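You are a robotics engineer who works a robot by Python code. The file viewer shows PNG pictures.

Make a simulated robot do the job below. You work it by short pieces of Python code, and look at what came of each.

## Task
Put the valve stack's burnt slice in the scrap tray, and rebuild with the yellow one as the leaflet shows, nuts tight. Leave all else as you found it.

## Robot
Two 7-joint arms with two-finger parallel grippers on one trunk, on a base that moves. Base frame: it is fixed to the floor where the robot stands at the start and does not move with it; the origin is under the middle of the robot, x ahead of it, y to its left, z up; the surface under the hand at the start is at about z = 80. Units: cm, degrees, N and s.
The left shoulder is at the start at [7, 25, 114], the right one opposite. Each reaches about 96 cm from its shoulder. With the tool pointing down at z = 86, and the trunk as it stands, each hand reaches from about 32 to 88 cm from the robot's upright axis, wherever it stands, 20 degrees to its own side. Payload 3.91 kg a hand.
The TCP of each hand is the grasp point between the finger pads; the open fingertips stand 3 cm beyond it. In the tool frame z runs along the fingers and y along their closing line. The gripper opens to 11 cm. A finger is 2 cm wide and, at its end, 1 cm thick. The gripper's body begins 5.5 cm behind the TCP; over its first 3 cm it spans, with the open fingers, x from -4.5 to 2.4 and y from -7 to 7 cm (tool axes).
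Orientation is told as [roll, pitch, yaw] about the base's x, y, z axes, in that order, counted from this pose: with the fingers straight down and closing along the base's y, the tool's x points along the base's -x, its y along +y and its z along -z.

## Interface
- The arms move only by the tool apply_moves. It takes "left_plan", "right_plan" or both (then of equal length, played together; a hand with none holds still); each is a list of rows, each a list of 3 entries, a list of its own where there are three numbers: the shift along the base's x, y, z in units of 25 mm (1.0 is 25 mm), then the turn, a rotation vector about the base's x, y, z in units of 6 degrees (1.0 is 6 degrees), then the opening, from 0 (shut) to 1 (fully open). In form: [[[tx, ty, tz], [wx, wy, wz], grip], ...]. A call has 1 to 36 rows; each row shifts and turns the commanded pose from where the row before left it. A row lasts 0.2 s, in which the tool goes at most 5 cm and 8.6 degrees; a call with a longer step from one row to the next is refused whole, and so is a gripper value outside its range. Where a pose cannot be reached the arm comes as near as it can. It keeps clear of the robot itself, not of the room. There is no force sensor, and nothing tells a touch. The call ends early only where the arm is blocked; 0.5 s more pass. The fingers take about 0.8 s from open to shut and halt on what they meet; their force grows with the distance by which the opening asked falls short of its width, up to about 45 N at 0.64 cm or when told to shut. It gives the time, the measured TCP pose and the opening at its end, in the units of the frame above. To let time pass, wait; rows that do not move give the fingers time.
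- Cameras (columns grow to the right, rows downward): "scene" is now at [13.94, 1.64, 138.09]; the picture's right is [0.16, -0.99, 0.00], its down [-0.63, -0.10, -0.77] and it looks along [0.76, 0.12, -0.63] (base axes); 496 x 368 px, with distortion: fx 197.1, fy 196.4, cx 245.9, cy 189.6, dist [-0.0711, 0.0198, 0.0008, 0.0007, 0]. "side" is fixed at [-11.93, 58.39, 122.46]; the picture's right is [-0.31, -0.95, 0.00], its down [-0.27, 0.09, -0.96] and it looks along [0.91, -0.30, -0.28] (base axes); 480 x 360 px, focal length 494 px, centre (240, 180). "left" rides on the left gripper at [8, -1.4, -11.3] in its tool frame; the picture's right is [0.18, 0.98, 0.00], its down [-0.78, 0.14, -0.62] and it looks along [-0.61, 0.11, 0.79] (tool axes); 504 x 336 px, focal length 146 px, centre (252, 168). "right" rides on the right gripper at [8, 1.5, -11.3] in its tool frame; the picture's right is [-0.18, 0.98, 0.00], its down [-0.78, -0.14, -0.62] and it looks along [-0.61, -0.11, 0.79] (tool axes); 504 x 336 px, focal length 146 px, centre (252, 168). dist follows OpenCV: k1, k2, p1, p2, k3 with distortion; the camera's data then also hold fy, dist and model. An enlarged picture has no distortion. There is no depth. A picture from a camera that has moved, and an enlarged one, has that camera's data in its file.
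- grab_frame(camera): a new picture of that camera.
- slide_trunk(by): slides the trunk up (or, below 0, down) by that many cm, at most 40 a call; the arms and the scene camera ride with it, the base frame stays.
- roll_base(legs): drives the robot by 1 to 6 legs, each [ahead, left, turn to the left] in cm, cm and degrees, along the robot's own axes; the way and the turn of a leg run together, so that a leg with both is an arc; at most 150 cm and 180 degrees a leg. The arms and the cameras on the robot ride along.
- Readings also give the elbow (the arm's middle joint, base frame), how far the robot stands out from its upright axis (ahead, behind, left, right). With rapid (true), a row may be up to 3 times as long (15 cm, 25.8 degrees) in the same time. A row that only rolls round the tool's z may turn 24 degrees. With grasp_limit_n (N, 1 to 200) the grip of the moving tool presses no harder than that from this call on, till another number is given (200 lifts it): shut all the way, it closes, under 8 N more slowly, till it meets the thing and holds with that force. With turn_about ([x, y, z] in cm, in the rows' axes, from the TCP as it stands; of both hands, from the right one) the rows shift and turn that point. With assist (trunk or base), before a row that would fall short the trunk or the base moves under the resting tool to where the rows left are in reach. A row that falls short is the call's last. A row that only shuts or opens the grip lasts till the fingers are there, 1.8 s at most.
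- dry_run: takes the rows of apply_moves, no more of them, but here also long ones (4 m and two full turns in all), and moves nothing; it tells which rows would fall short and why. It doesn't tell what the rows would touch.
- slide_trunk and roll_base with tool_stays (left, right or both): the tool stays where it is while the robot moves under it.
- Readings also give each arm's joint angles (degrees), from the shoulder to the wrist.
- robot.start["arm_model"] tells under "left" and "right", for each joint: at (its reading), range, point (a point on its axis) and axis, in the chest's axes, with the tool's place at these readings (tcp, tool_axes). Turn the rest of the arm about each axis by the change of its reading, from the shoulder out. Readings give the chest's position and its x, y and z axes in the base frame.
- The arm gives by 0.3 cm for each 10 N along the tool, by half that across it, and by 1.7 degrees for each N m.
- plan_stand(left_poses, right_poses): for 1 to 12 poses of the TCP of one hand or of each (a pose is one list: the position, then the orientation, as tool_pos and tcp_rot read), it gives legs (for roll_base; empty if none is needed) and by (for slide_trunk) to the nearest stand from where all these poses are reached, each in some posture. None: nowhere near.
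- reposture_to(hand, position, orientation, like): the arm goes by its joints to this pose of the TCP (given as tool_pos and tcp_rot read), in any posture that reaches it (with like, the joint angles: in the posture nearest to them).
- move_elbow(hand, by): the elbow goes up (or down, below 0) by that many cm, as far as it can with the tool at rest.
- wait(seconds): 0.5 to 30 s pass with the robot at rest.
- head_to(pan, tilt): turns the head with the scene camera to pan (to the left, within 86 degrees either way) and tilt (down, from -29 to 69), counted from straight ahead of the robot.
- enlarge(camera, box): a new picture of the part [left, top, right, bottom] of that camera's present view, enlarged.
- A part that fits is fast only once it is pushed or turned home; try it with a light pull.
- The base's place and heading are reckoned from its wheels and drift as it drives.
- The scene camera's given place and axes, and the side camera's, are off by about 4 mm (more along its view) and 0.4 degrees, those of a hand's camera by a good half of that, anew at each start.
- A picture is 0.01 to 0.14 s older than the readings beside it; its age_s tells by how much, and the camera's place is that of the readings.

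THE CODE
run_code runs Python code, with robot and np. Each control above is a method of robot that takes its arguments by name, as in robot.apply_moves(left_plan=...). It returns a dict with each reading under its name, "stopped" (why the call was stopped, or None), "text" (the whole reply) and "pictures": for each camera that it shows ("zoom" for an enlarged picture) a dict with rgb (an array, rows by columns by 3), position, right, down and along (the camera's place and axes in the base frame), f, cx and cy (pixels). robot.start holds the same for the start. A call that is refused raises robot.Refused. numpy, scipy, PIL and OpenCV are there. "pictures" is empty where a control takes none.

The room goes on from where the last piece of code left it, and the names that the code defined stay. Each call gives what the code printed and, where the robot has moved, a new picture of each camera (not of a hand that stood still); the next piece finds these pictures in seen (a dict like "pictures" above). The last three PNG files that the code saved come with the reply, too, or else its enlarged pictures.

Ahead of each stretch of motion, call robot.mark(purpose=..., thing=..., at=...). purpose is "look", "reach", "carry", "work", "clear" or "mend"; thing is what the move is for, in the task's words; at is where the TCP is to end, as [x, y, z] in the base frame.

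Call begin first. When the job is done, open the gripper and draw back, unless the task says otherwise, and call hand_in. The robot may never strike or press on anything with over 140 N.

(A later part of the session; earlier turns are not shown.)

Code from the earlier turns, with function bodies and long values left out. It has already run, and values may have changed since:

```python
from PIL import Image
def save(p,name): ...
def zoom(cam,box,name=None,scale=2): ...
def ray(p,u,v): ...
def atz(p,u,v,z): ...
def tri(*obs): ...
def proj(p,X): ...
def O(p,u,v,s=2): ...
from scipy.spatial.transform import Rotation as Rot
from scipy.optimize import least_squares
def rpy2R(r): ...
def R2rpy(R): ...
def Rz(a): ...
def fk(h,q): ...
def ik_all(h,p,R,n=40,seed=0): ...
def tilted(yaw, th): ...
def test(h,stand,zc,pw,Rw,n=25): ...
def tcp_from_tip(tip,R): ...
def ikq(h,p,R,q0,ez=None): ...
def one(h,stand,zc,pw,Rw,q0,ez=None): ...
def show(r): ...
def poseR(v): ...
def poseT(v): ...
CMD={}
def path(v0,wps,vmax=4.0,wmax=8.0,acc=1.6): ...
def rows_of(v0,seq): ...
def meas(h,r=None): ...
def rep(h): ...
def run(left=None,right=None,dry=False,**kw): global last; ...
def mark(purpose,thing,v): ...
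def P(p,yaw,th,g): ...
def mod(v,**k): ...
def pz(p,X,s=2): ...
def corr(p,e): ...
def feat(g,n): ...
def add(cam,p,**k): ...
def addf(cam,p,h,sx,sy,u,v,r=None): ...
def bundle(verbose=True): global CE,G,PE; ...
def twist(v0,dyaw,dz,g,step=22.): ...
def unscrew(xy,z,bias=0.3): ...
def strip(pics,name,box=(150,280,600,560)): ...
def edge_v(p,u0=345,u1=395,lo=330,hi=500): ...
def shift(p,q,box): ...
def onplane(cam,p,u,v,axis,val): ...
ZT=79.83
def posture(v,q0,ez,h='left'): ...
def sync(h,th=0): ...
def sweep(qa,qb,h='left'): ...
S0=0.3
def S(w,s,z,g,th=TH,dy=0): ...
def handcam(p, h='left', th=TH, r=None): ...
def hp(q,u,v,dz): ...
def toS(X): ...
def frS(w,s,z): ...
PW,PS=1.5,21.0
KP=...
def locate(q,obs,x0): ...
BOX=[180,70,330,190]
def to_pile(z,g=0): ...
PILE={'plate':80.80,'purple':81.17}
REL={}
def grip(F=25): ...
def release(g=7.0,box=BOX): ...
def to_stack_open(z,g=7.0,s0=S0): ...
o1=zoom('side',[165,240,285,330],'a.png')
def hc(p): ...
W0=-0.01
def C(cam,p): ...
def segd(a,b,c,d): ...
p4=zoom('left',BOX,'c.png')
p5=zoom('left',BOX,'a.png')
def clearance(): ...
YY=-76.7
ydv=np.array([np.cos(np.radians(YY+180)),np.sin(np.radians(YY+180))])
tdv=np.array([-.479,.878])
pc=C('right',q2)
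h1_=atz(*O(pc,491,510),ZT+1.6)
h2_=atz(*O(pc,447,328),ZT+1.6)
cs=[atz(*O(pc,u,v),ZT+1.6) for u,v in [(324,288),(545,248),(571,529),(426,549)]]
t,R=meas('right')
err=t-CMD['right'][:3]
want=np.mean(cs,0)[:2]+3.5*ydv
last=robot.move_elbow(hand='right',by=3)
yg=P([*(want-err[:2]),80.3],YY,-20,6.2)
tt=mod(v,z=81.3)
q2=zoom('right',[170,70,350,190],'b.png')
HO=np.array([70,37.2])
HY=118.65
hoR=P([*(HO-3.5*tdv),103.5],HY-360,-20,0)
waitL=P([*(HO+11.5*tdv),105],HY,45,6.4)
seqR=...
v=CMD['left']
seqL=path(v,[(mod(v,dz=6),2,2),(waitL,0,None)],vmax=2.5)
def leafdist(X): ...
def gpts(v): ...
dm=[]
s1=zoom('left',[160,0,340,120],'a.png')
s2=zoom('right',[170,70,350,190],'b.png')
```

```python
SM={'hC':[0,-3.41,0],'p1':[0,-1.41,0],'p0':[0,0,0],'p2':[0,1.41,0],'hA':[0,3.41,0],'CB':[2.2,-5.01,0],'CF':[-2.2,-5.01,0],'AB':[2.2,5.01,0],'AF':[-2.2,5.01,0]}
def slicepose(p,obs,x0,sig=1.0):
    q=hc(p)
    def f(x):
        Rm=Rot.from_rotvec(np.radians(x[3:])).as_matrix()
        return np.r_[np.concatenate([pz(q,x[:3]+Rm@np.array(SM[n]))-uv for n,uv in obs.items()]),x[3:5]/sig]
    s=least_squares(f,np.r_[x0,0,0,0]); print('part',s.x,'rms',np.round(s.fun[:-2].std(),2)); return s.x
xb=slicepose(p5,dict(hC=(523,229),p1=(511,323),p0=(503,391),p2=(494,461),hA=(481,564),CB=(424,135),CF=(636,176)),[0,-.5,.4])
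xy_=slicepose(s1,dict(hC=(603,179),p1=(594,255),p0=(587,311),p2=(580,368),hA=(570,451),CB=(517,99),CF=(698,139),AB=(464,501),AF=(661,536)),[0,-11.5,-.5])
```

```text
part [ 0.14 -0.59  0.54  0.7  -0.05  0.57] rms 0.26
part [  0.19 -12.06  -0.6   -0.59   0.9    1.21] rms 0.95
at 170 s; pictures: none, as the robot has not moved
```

```python
def hand_shift(v,dw,ds,dz,dyaw=0):
    return mod(v,d=Rz(v[3]-90)@np.array([dw,ds,dz]),dyaw=dyaw)
v=CMD['left']; tgt=hand_shift(v,0.03,-11.35,-1.14)
seq=path(v,[(hand_shift(tgt,0,3,.2),1,None),(tgt,0,1.5)],vmax=3)
run(left=seq,dry=True)
mark('reach','yellow slice',tgt)
r=run(left=seq); rep('right')
s1=zoom('left',BOX,'a.png')
s3=zoom('side',[150,100,270,190],'c.png')
```

```text
6 rows; every row is in reach
left t 171.3 tip [ 70.04  37.63 103.96] err [0.08 0.28 0.1 ] roterr [-0.18 -0.1  -0.25] open 6.3 q [100.0, 55.3, -112.8, 97.8, 129.8, -40.4, 126.5] elb [29.9, 66.33, 129.23] 
right t 171.3 tip [ 71.69  34.09 103.59] err [ 0.01 -0.03  0.09] roterr [-0.31 -0.06  0.08] open 4.36 q [104.8, -5.5, -119.9, 59.5, -42.8, 60.5, 122.3] elb [59.89, -5.38, 135.14]
at 171 s; pictures: scene, left, side, a.png, c.png
```

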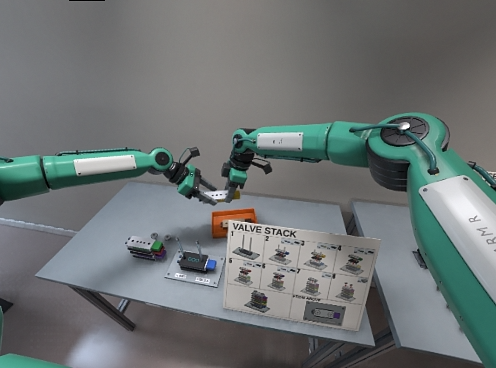

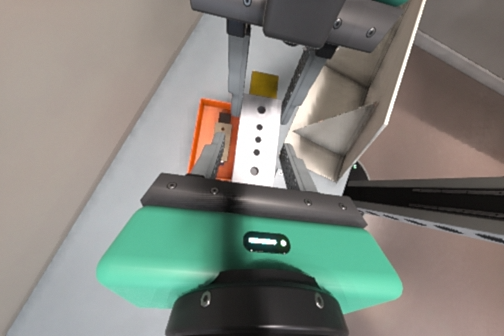

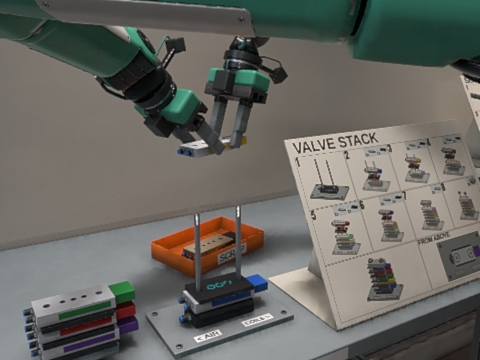

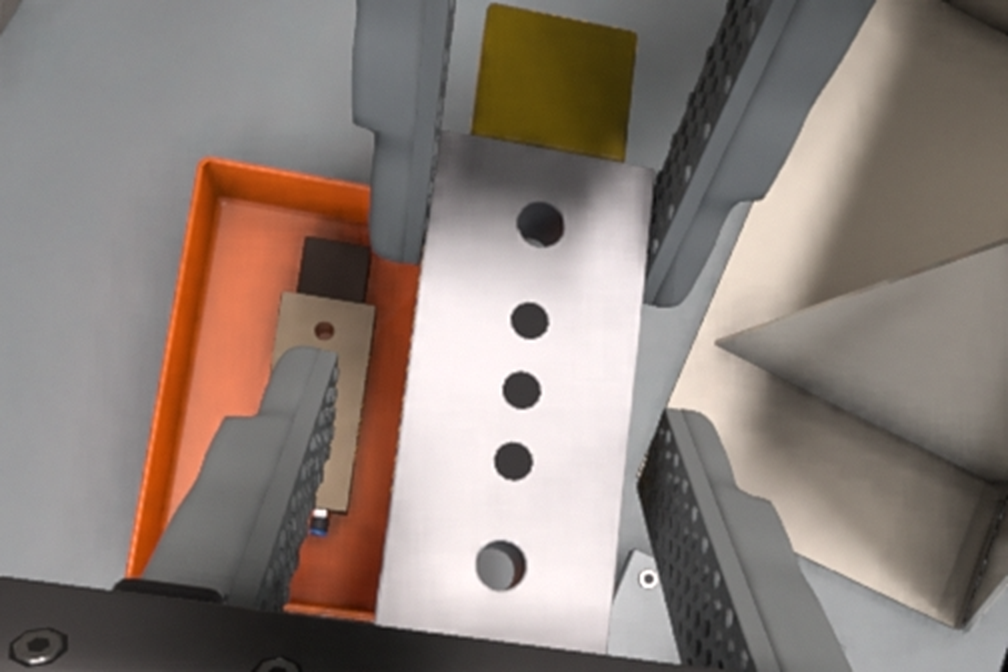

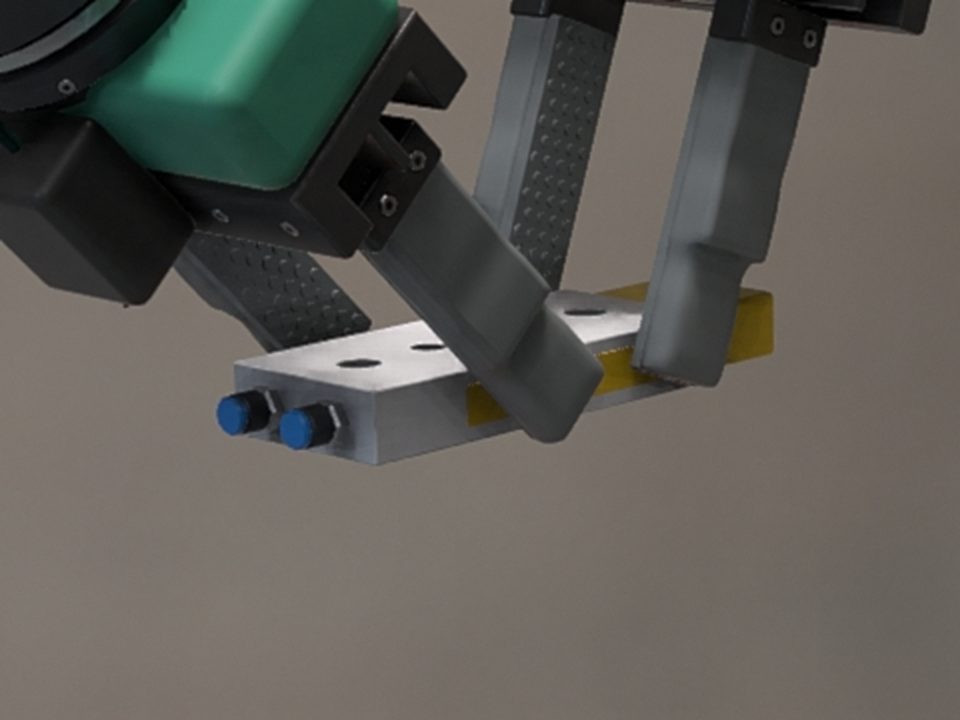

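```python
xy_=slicepose(s1,dict(hC=(540,224),p1=(530,320),p0=(522,390),p2=(513,461),hA=(501,565),CB=(441,130),CF=(656,170)),[0,-.5,.5])
d=xy_-xb; print(d)
v=hand_shift(CMD['left'],d[0],d[1]+.05,np.clip(d[2],-.1,.2)*.5,d[5]*.8)
mark('work','yellow slice',v)
r=run(left=[v,v,mod(v,g=0)],grasp_limit_n=200)
s4=zoom('left',BOX,'c.png')
if 4.1<last['left_opening']<4.5:
    v=CMD['right']; op=mod(v,g=6.8)
    mark('clear','yellow slice',op)
    r=run(right=[op])
    s5=zoom('left',BOX,'a.png')
    s6=zoom('side',[150,100,270,190],'b.png')
```

```text
part [-0.2  -0.59  0.81  0.45  0.35  0.78] rms 0.38
[-0.33 -0.    0.28 -0.26  0.4   0.2 ]
left t 172.9 tip [ 69.69  37.52 104.07] err [0.04 0.28 0.11] roterr [-0.24  0.03  0.25] open 4.31 q [100.4, 55.7, -113.1, 98.8, 129.1, -39.8, 127.9] elb [29.37, 66.75, 129.65] 
right t 174.1 tip [ 71.42  34.03 103.63] err [-0.26 -0.09  0.13] roterr [-0.35 -0.19  0.05] open 6.75 q [104.9, -5.4, -120.0, 59.8, -42.9, 60.3, 122.6] elb [59.85, -5.13, 134.99]
at 174 s; pictures: scene, right, left, side, c.png, a.png, b.png
```

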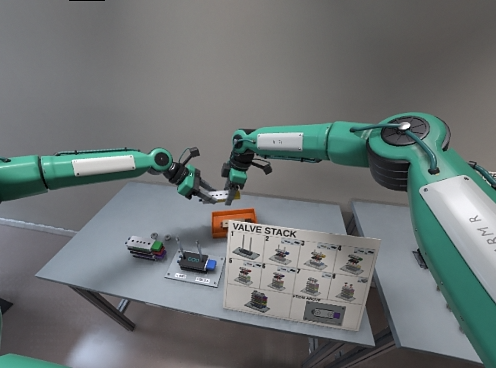

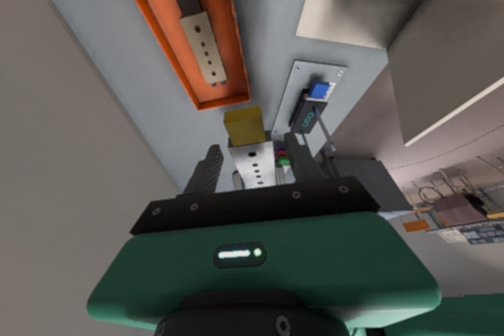

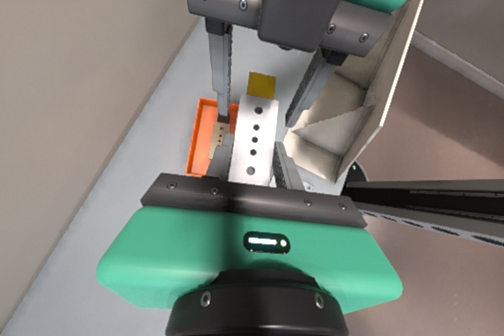

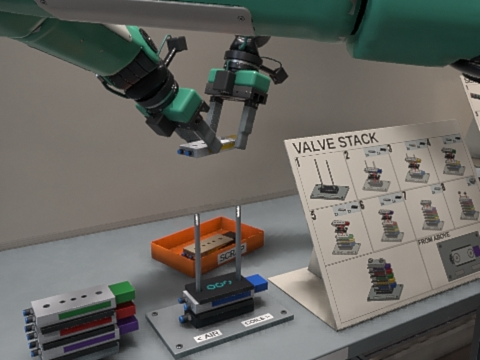

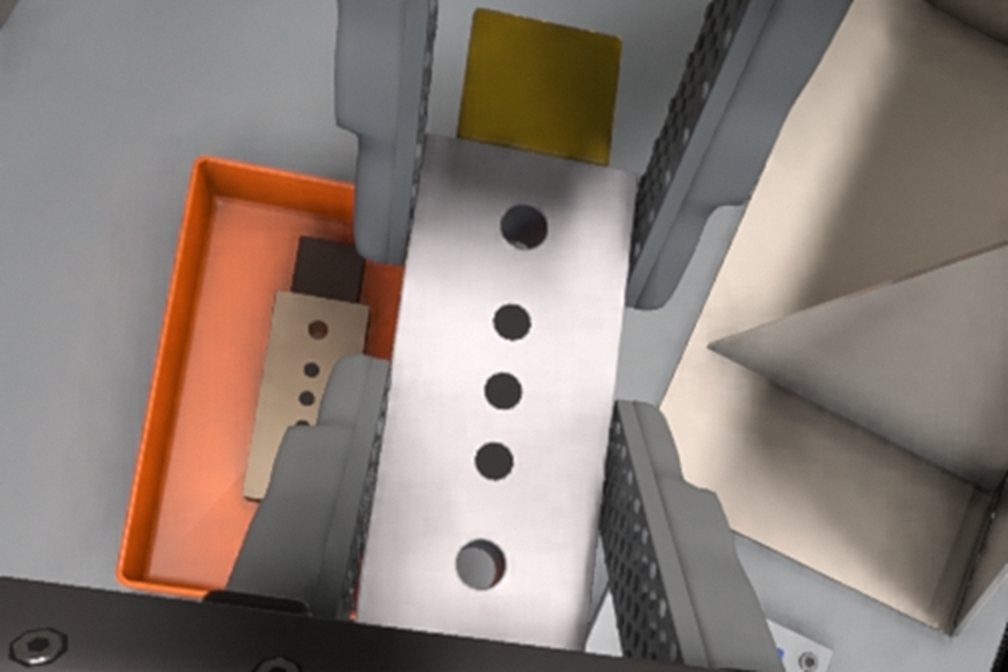

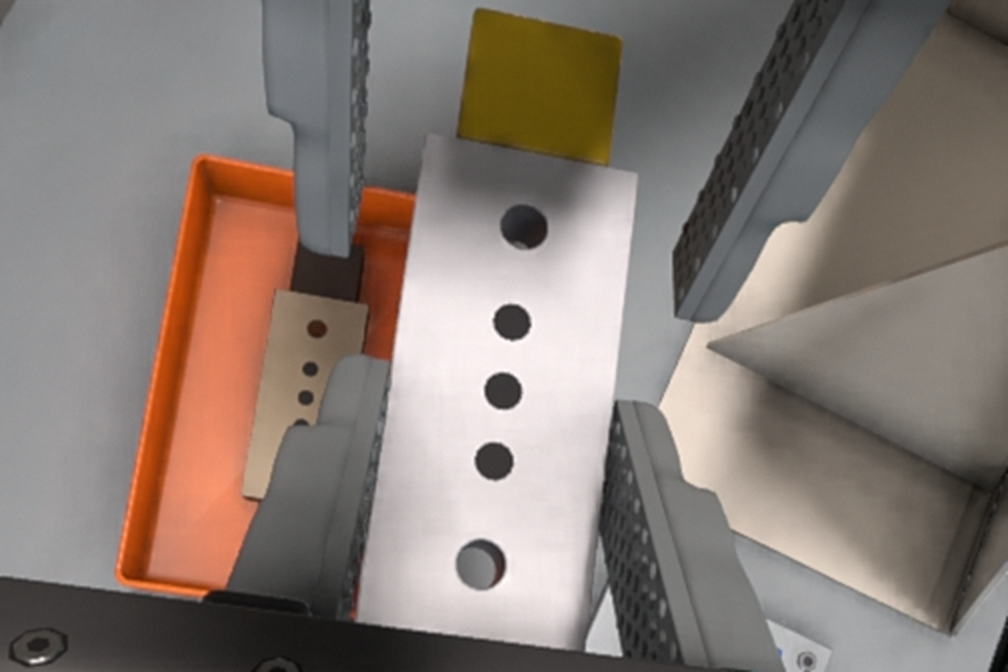

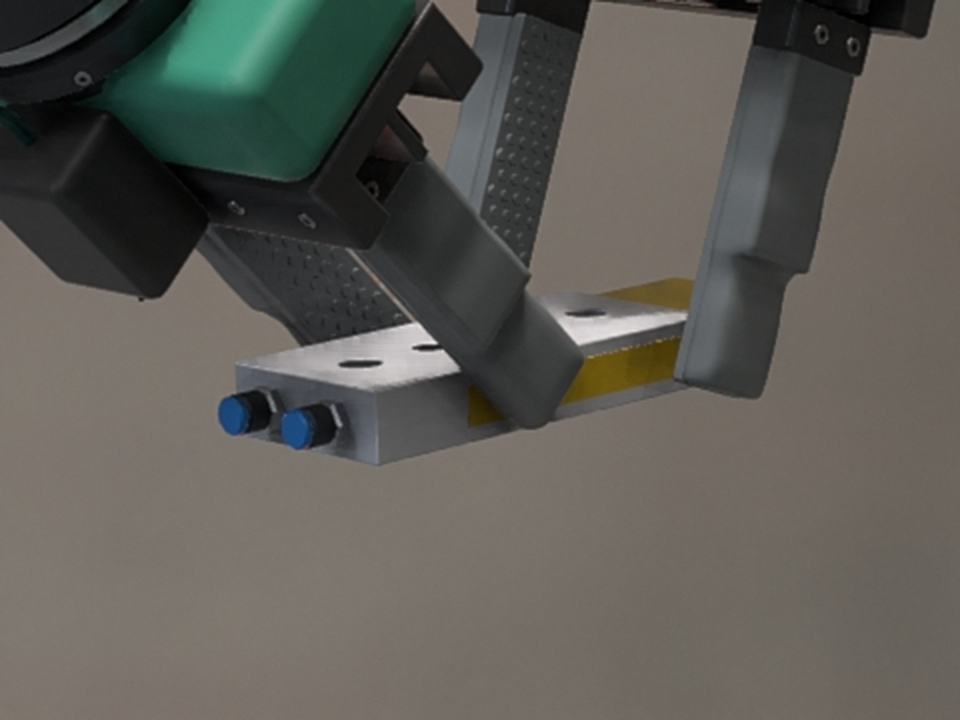

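```python
v=CMD['right']; restR=P([71,12,119],v[3],-20,6.8)
seqR=path(v,[(mod(v,d=[*(-5*tdv),4]),3,2.5),(restR,0,None)])
v=CMD['left']; tgt=S(W0,S0+.1,99.75,0)
seqL=[v]*3+path(v,[(S(5,1.5,102.5,0,dy=2),3,None),(mod(tgt,dz=1.2),.6,2.5),(tgt,0,.8)],vmax=3)
print([np.round(toS(s[:3]),1).tolist() for s in seqL])
run(left=seqL,right=seqR,dry=True)
mark('carry','yellow slice',S(W0,S0,86.9,0))
r=run(left=seqL,right=seqR)
t1=zoom('left',[215,140,290,190],'a.png')
t2=zoom('side',[175,175,265,242],'b.png')
t3=zoom('left',BOX,'c.png')
```

```text
[[14.7, -5.9, 104.0], [14.7, -5.9, 104.0], [14.7, -5.9, 104.0], [13.6, -5.1, 103.8], [11.5, -3.5, 103.5], [9.1, -1.6, 103.1], [6.7, 0.2, 102.7], [3.9, 1.1, 102.1], [1.3, 0.7, 101.4], [-0.0, 0.4, 100.5], [-0.0, 0.4, 99.8]]
11 rows; every row is in reach
left t 176.8 tip [53.86 40.56 99.71] err [-0.15  0.06 -0.04] roterr [-0.2  -0.04 -0.16] open 4.31 q [93.4, 73.5, -110.9, 112.1, 129.3, -51.0, 106.3] elb [18.03, 70.28, 126.02] 
right t 176.8 tip [ 70.86  11.91 119.23] err [-0.14 -0.09  0.23] roterr [-0.26 -0.14  0.05] open 6.75 q [123.9, 25.2, -118.8, 89.2, -42.1, 68.2, 121.6] elb [57.03, -27.06, 146.05]
at 177 s; pictures: scene, right, left, side, a.png, b.png, c.png
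```

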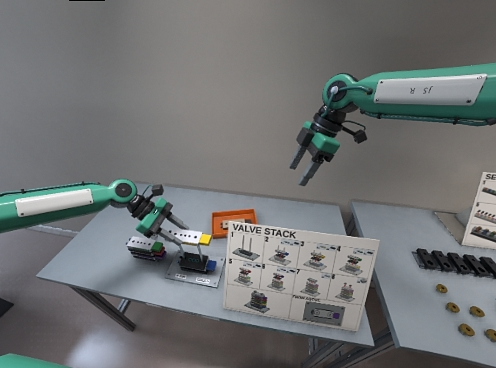

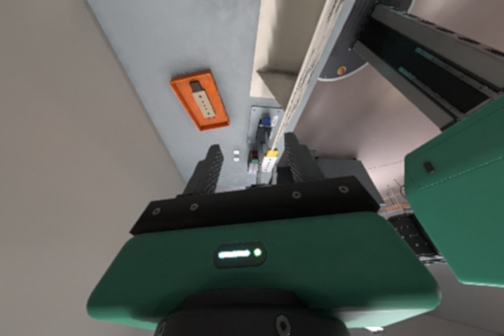

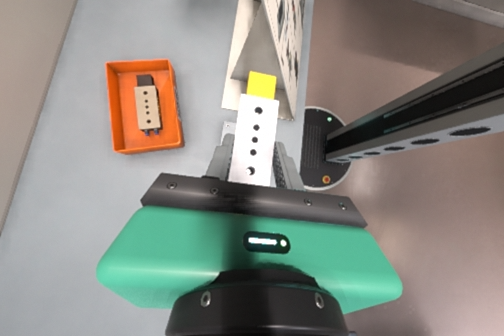

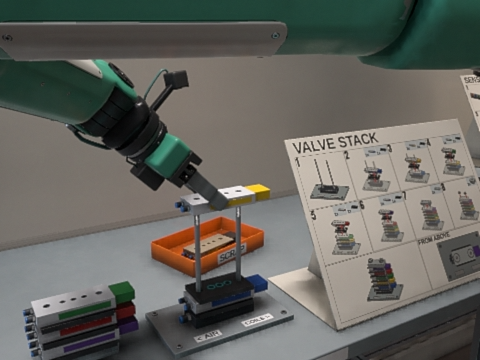

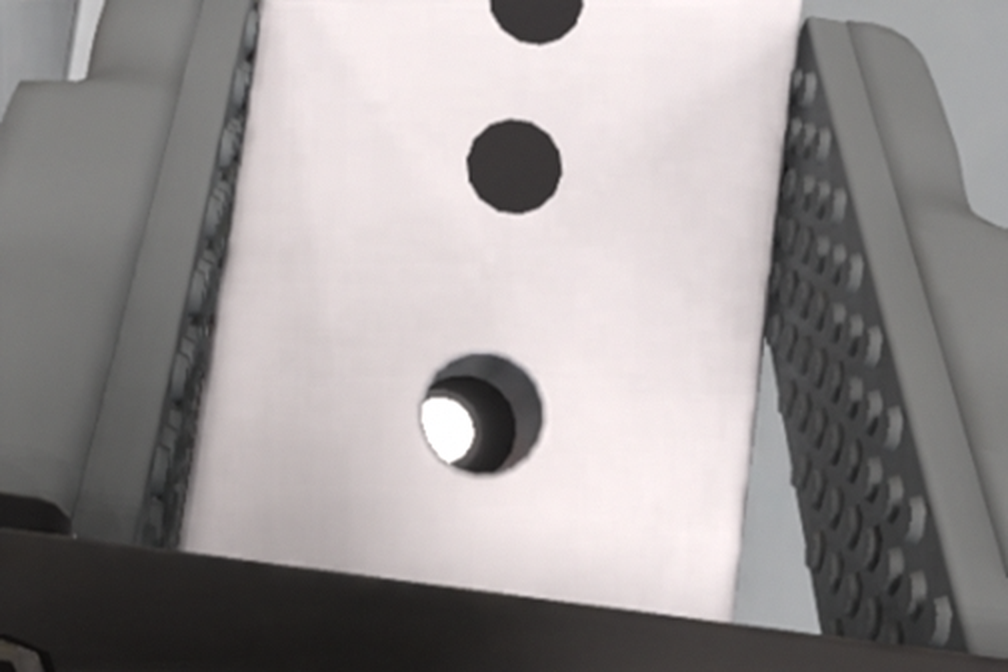

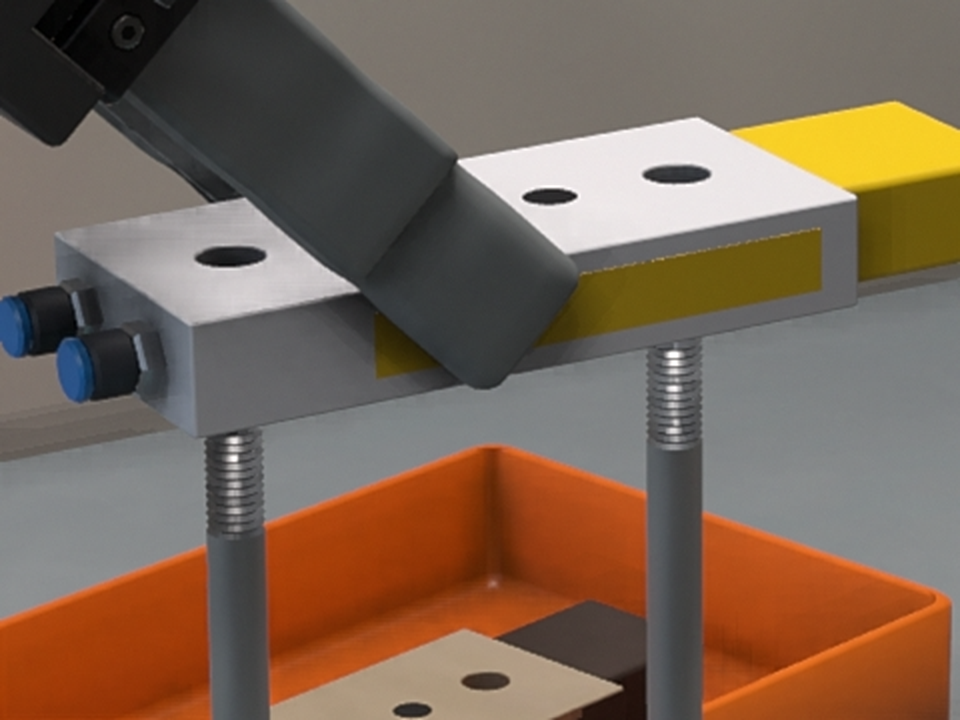

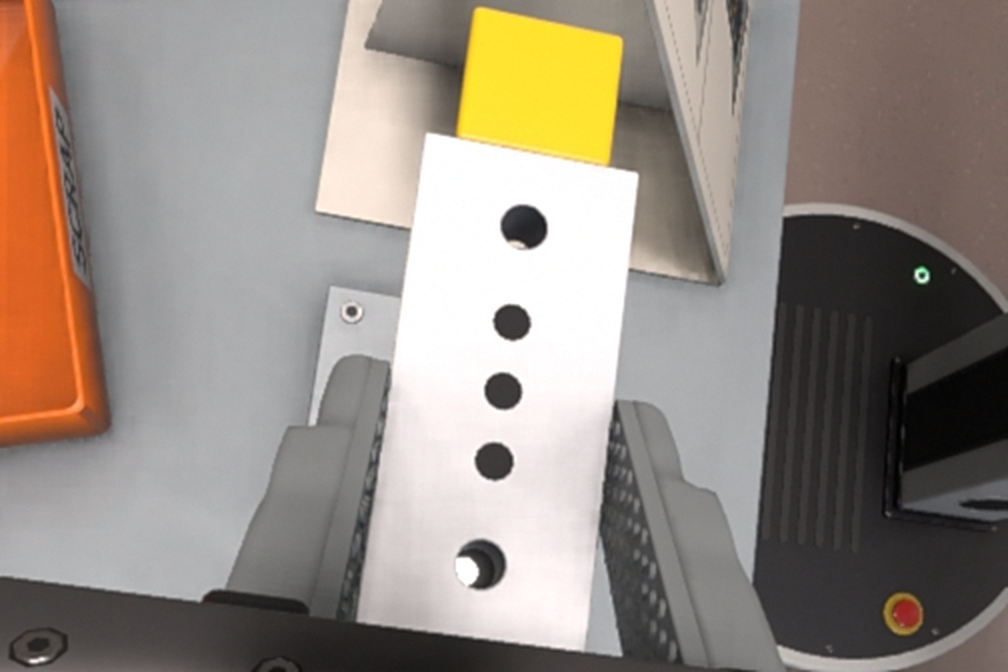

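```python
def align(p,hole,dzh,tip,side=None):
    z=meas('left')[0][2]
    a=hp(hc(p),*hole,dzh); b=hp(hc(p),*tip,98.01-z); print('hole',a,'tip',b,'move hand by',(b-a)[:2]); return (b-a)[:2]
def sidecheck(p,hA,hC,ztop):
    q=C('side',p)
    for n,uv in (('rodL',hA),('rodR',hC)):
        X=frS(*KP[n][:2],ztop); print(n,'pred',pz(q,X),'seen',uv)
d=align(t1,(482,414),0.6,(442,428))
print('hole bottom',hp(hc(t1),459,428,-1.0))
sidecheck(t2,(230.5,257),(677,174),meas('left')[0][2]+.6)
print(pz(C('side',t2),frS(0,3.41,97)),pz(C('side',t2),frS(0,-3.41,97)))
```

```text
hole [0.1  2.84 0.6 ] tip [ 0.21  2.78 -1.7 ] move hand by [ 0.1  -0.07]
hole bottom [ 0.12  2.82 -1.  ]
rodL pred [228.95 253.63] seen (230.5, 257)
rodR pred [674.39 175.31] seen (677, 174)
[235.26 486.73] [674.83 399.12]
at 177 s; pictures: none, as the robot has not moved
```

```python
v=hand_shift(CMD['left'],0.09,-0.03,-0.1)
r=run(left=[v,v]+path(v,[(mod(v,z=97.6),0,0.5)]))
t1=zoom('left',BOX,'a.png')
t2=zoom('side',[175,180,265,247],'b.png')
```

```text
left t 178.5 tip [54.04 40.55 97.71] err [-0.06  0.07  0.11] roterr [-0.2  -0.04 -0.06] open 4.31 q [93.0, 72.2, -113.6, 110.7, 130.2, -48.7, 103.6] elb [18.93, 70.0, 125.86]
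at 179 s; pictures: scene, left, side, a.png, b.png
```

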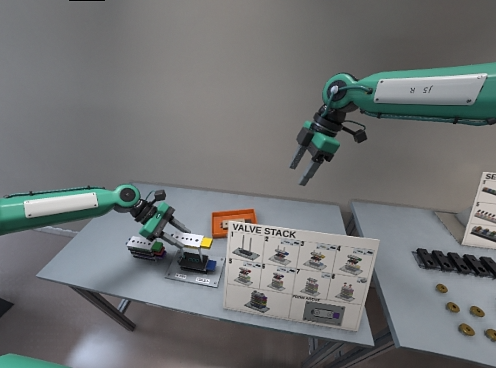

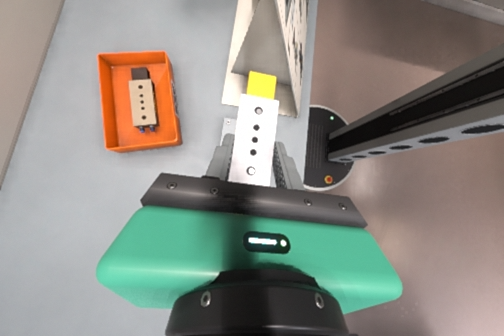

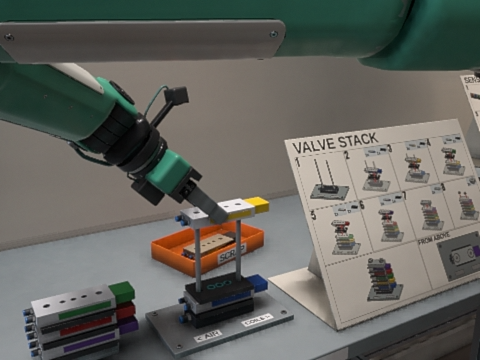

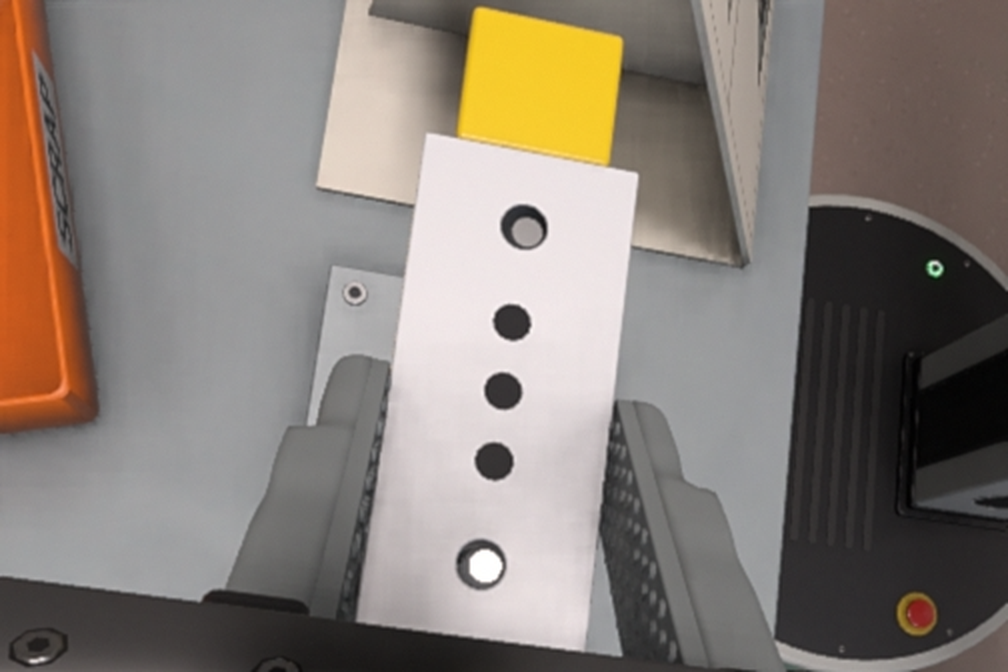

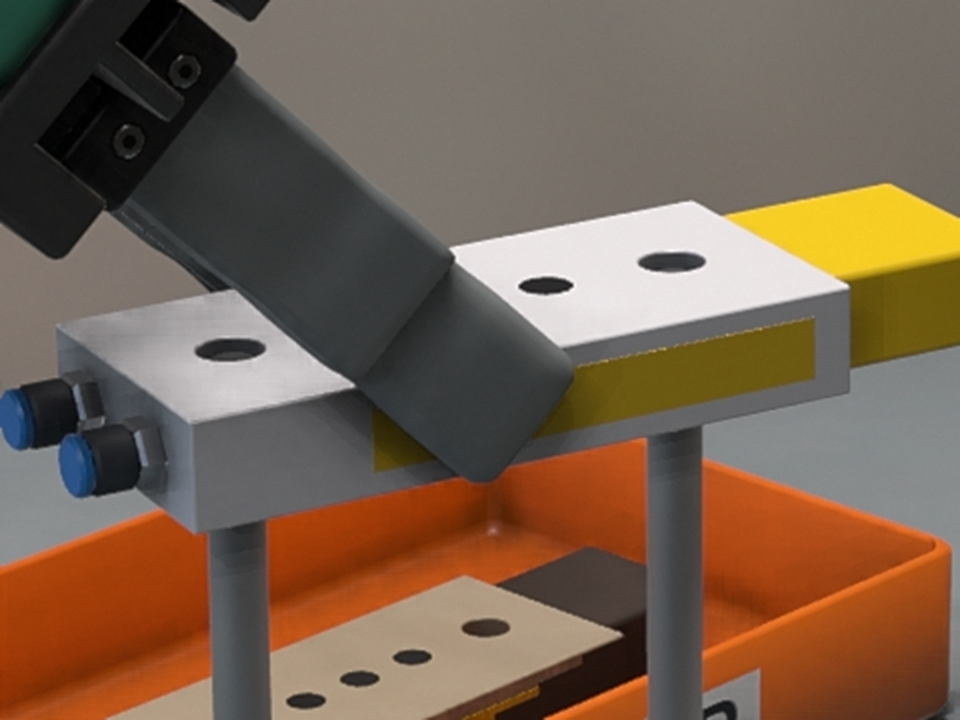

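```python
v=CMD['left']; tgt=mod(hand_shift(v,-0.06,0,0),z=86.85)
r=run(left=path(v,[(mod(tgt,dz=9),.3,1.8),(mod(tgt,dz=.8),.3,1.8),(tgt,0,0.5)],acc=.8))
t1=zoom('left',BOX,'a.png')
t2=zoom('side',[165,240,285,330],'b.png')
```

```text
left t 180.4 tip [54.04 40.48 86.99] err [-0.01  0.    0.14] roterr [-0.29 -0.06 -0.26] open 4.3 q [81.4, 66.5, -115.8, 103.2, 134.0, -40.3, 91.1] elb [22.33, 69.27, 122.49]
at 180 s; pictures: scene, left, side, a.png, b.png
```

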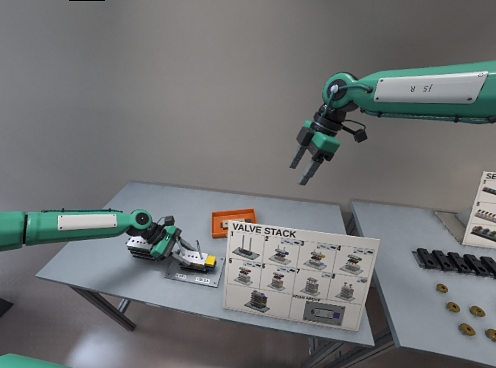

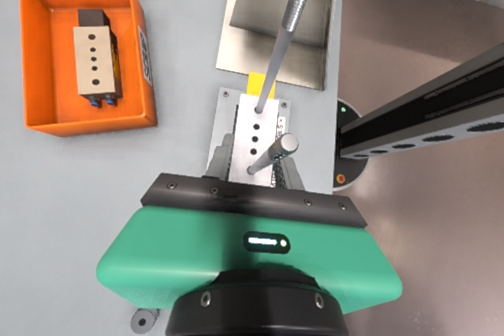

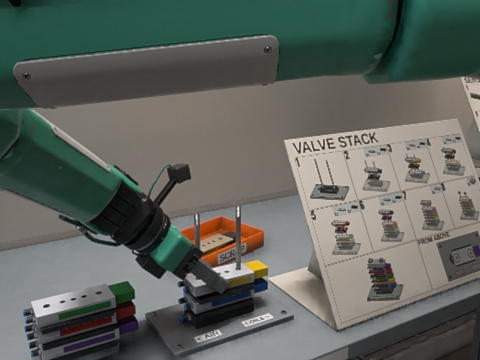

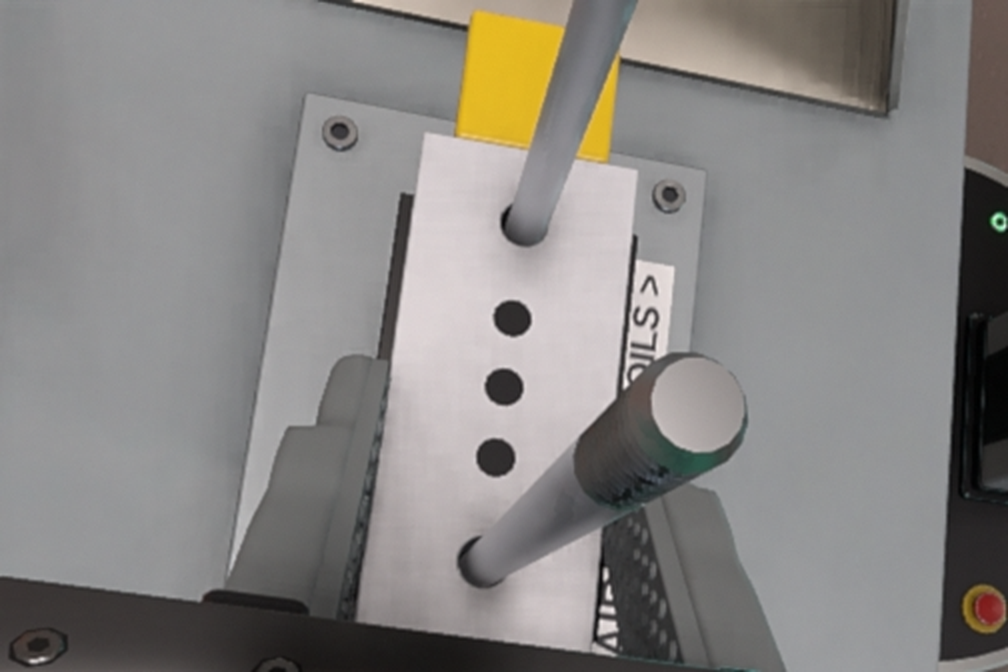

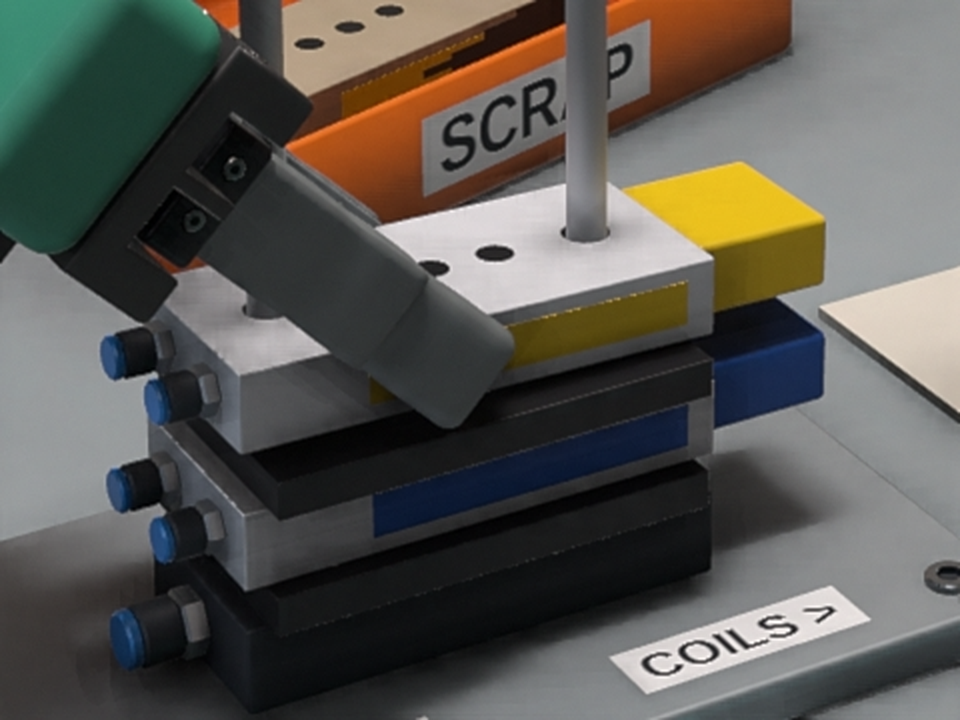

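```python
x1=slicepose(t1,dict(hC=(524,223),p1=(512,318),p0=(504,386),p2=(496,457),hA=(483,562),CB=(424,132),CF=(638,170)),[0,-.5,.5])
x0_=slicepose(s5,dict(hC=(524,227),p1=(512,322),p0=(503,391),p2=(494,461),hA=(481,564),CB=(426,134),CF=(638,173)),[0,-.5,.5])
x=locate(hc(t1),[('rodL',(697,402)),('sBR',(339,132)),('sFR',(669,195))],toS(meas('left')[0]))
x=locate(hc(p4),[('rodL',(693,402)),('sBR',(338,129)),('sFR',(667,193))],toS(meas('left')[0]))
for n,p,u,v in [('y top L',t2,240,375),('y bot L',t2,242,453),('y top R',t2,713,258),('y bot R',t2,713,334),('burnt top L',o1,243,393),('burnt bot L',o1,245,472),('blue top',t2,245,513)]:
    print(n,onplane('side',p,u,v,0,-2.17))
t4=zoom('scene',[165,240,231,289],'a.png')
```

```text
part [ 0.14 -0.61  0.75  1.58  0.92  0.71] rms 0.52
part [ 0.13 -0.59  0.56  0.15  0.74  0.43] rms 0.32
hand at [-0.01  0.68 86.98 -1.  ] res [-0.7  0.9  2.3 -0.7  0.7 -3.3]
hand at [-0.07  0.64 86.86 -0.95] res [-0.6  0.4  0.8  0.6  2.1 -2.3]
y top L [-2.17  5.01 87.84]
y bot L [-2.17  5.02 86.28]
y top R [-2.17 -4.95 87.62]
y bot R [-2.17 -4.97 86.  ]
burnt top L [-2.17  4.96 87.47]
burnt bot L [-2.17  4.97 85.88]
blue top [-2.17  4.99 85.05]
at 180 s; pictures: a.png
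```

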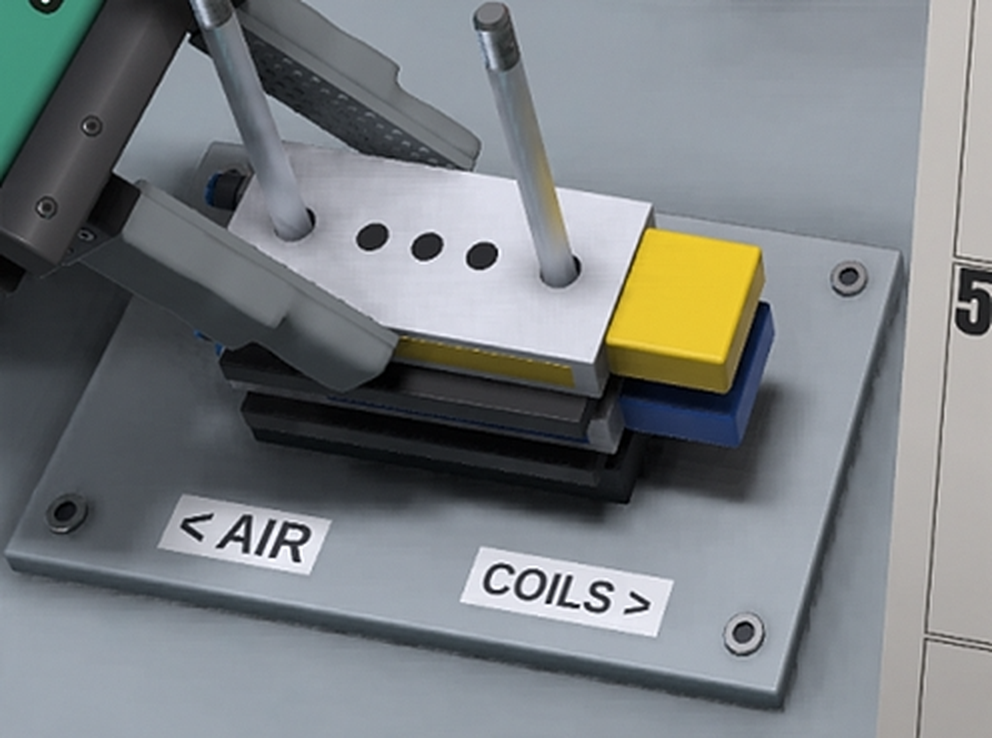

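```python
v=hand_shift(CMD['left'],-0.03,0,-0.22)
r=run(left=[v,v])
mark('clear','yellow slice',v)
u1=release(g=7.0)
t2=zoom('side',[165,240,285,330],'b.png')
Image.fromarray(u1['rgb']).resize((1008,672),Image.LANCZOS).save('a.png')
```

```text
left t 180.9 tip [54.03 40.59 86.79] err [0.01 0.12 0.16] roterr [-0.36 -0.22 -0.11] open 4.3 q [81.1, 66.5, -115.7, 103.0, 134.2, -40.1, 90.8] elb [22.53, 69.38, 122.62] 
left t 181.5 tip [54.15 40.48 86.83] err [0.13 0.01 0.2 ] roterr [-0.18 -0.11 -0.08] open 4.41 q [81.2, 66.4, -115.8, 103.0, 133.9, -40.0, 91.2] elb [22.53, 69.38, 122.62] 
left t 182.1 tip [54.01 40.62 86.68] err [-0.    0.15  0.05] roterr [-0.32  0.08 -0.2 ] open 6.98 q [81.0, 66.5, -115.7, 102.9, 134.1, -40.2, 91.0] elb [22.53, 69.38, 122.62]
at 182 s; pictures: scene, left, side, b.png, a.png
```

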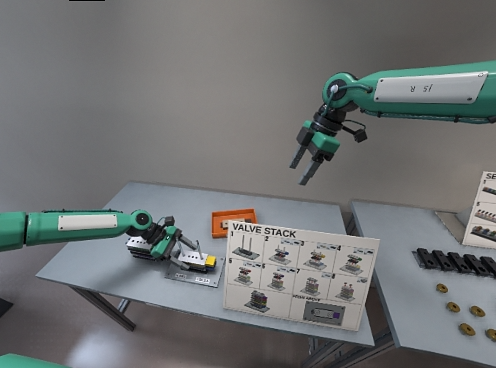

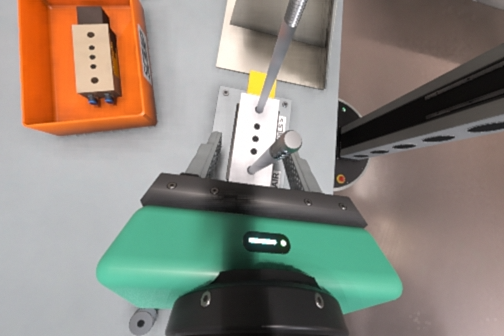

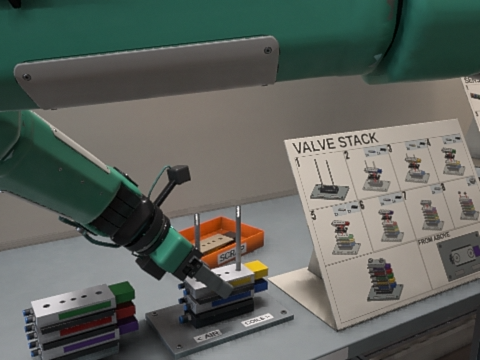

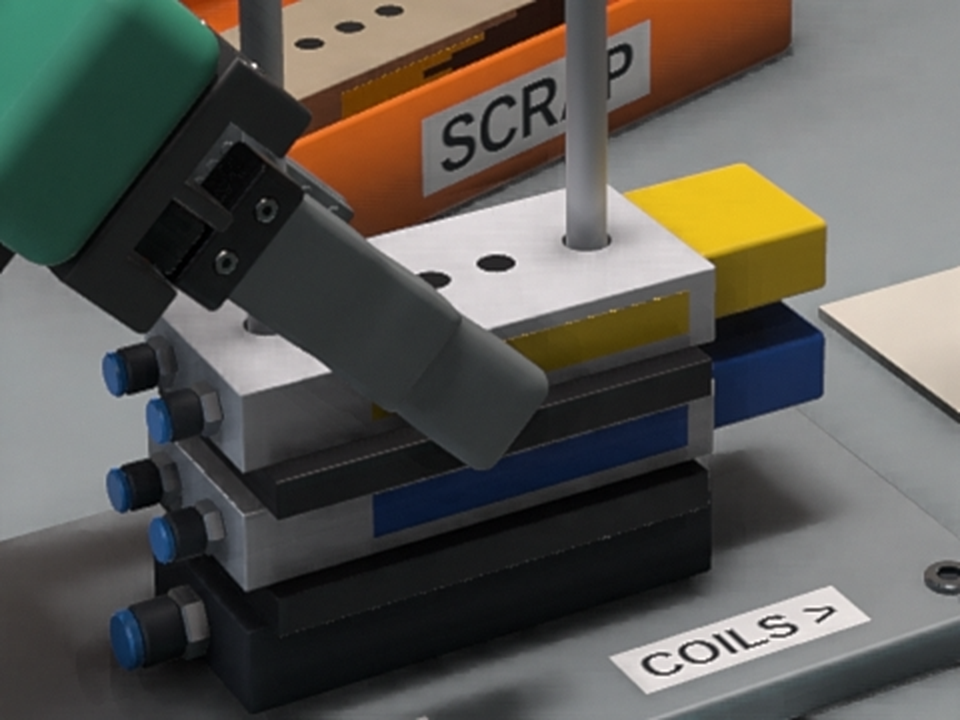

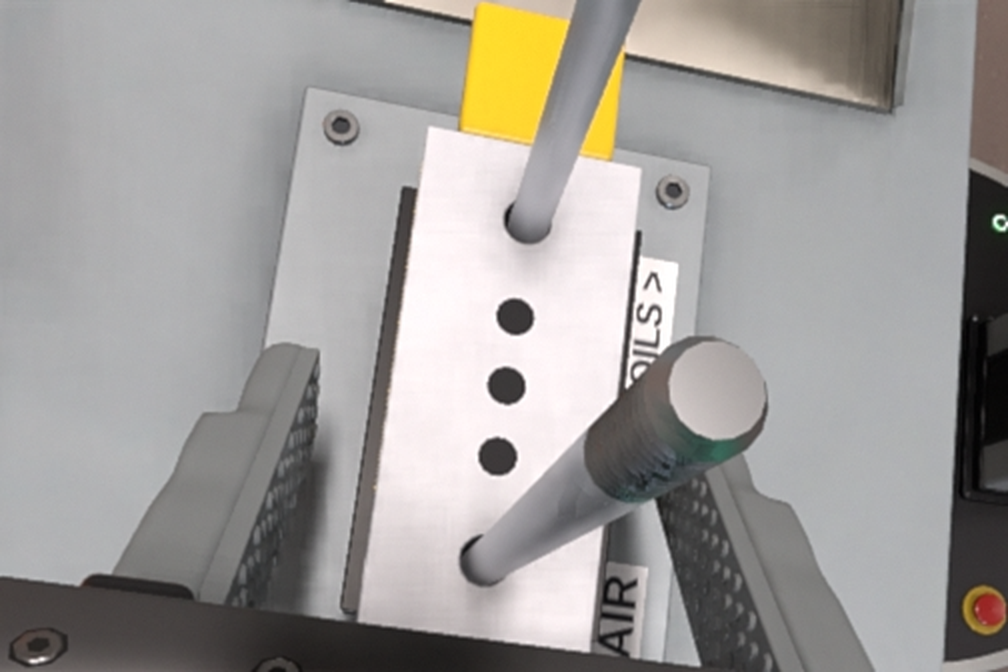

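```python
def to_pile_open(z,g=7.0,dw=0,ds=0):
    v=CMD['left']; sv=toS(v[:3]); tgt=S(PW+dw,PS+S0+ds,z,g)
    top=max(v[2]+3,z+6)
    return path(v,[(S(sv[0],sv[1]+3,v[2]+3,g),1.5,2.5),(S(PW,PS-4,top,g),4,None),(mod(tgt,dz=3.2),1,None),(tgt,0,1.3)]),tgt
seq,tgt=to_pile_open(PILE['green'])
print([np.round(toS(s[:3]),1).tolist() for s in seq])
mark('reach','green slice with its gasket',tgt)
r=run(left=seq)
u2=zoom('left',BOX,'a.png'); print(shift(REL['green'],u2,(480,160,580,400)))
u3=zoom('side',[15,265,145,360],'b.png')
```

```text
[[-0.0, 1.2, 87.5], [0.0, 3.0, 89.1], [0.3, 6.3, 90.1], [0.7, 10.0, 90.7], [1.1, 13.7, 91.3], [1.5, 17.5, 91.2], [1.5, 20.4, 89.7], [1.5, 21.3, 88.1], [1.5, 21.3, 86.8], [1.5, 21.3, 85.9]]
left t 184.6 tip [51.25 61.14 86.05] err [-0.05 -0.14  0.15] roterr [-0.32  0.08 -0.2 ] open 6.98 q [77.1, 73.3, -111.3, 77.5, 145.4, -65.0, 66.4] elb [17.78, 69.99, 122.07] 
(-4, 2, 1.0)
at 185 s; pictures: scene, left, side, a.png, b.png
```

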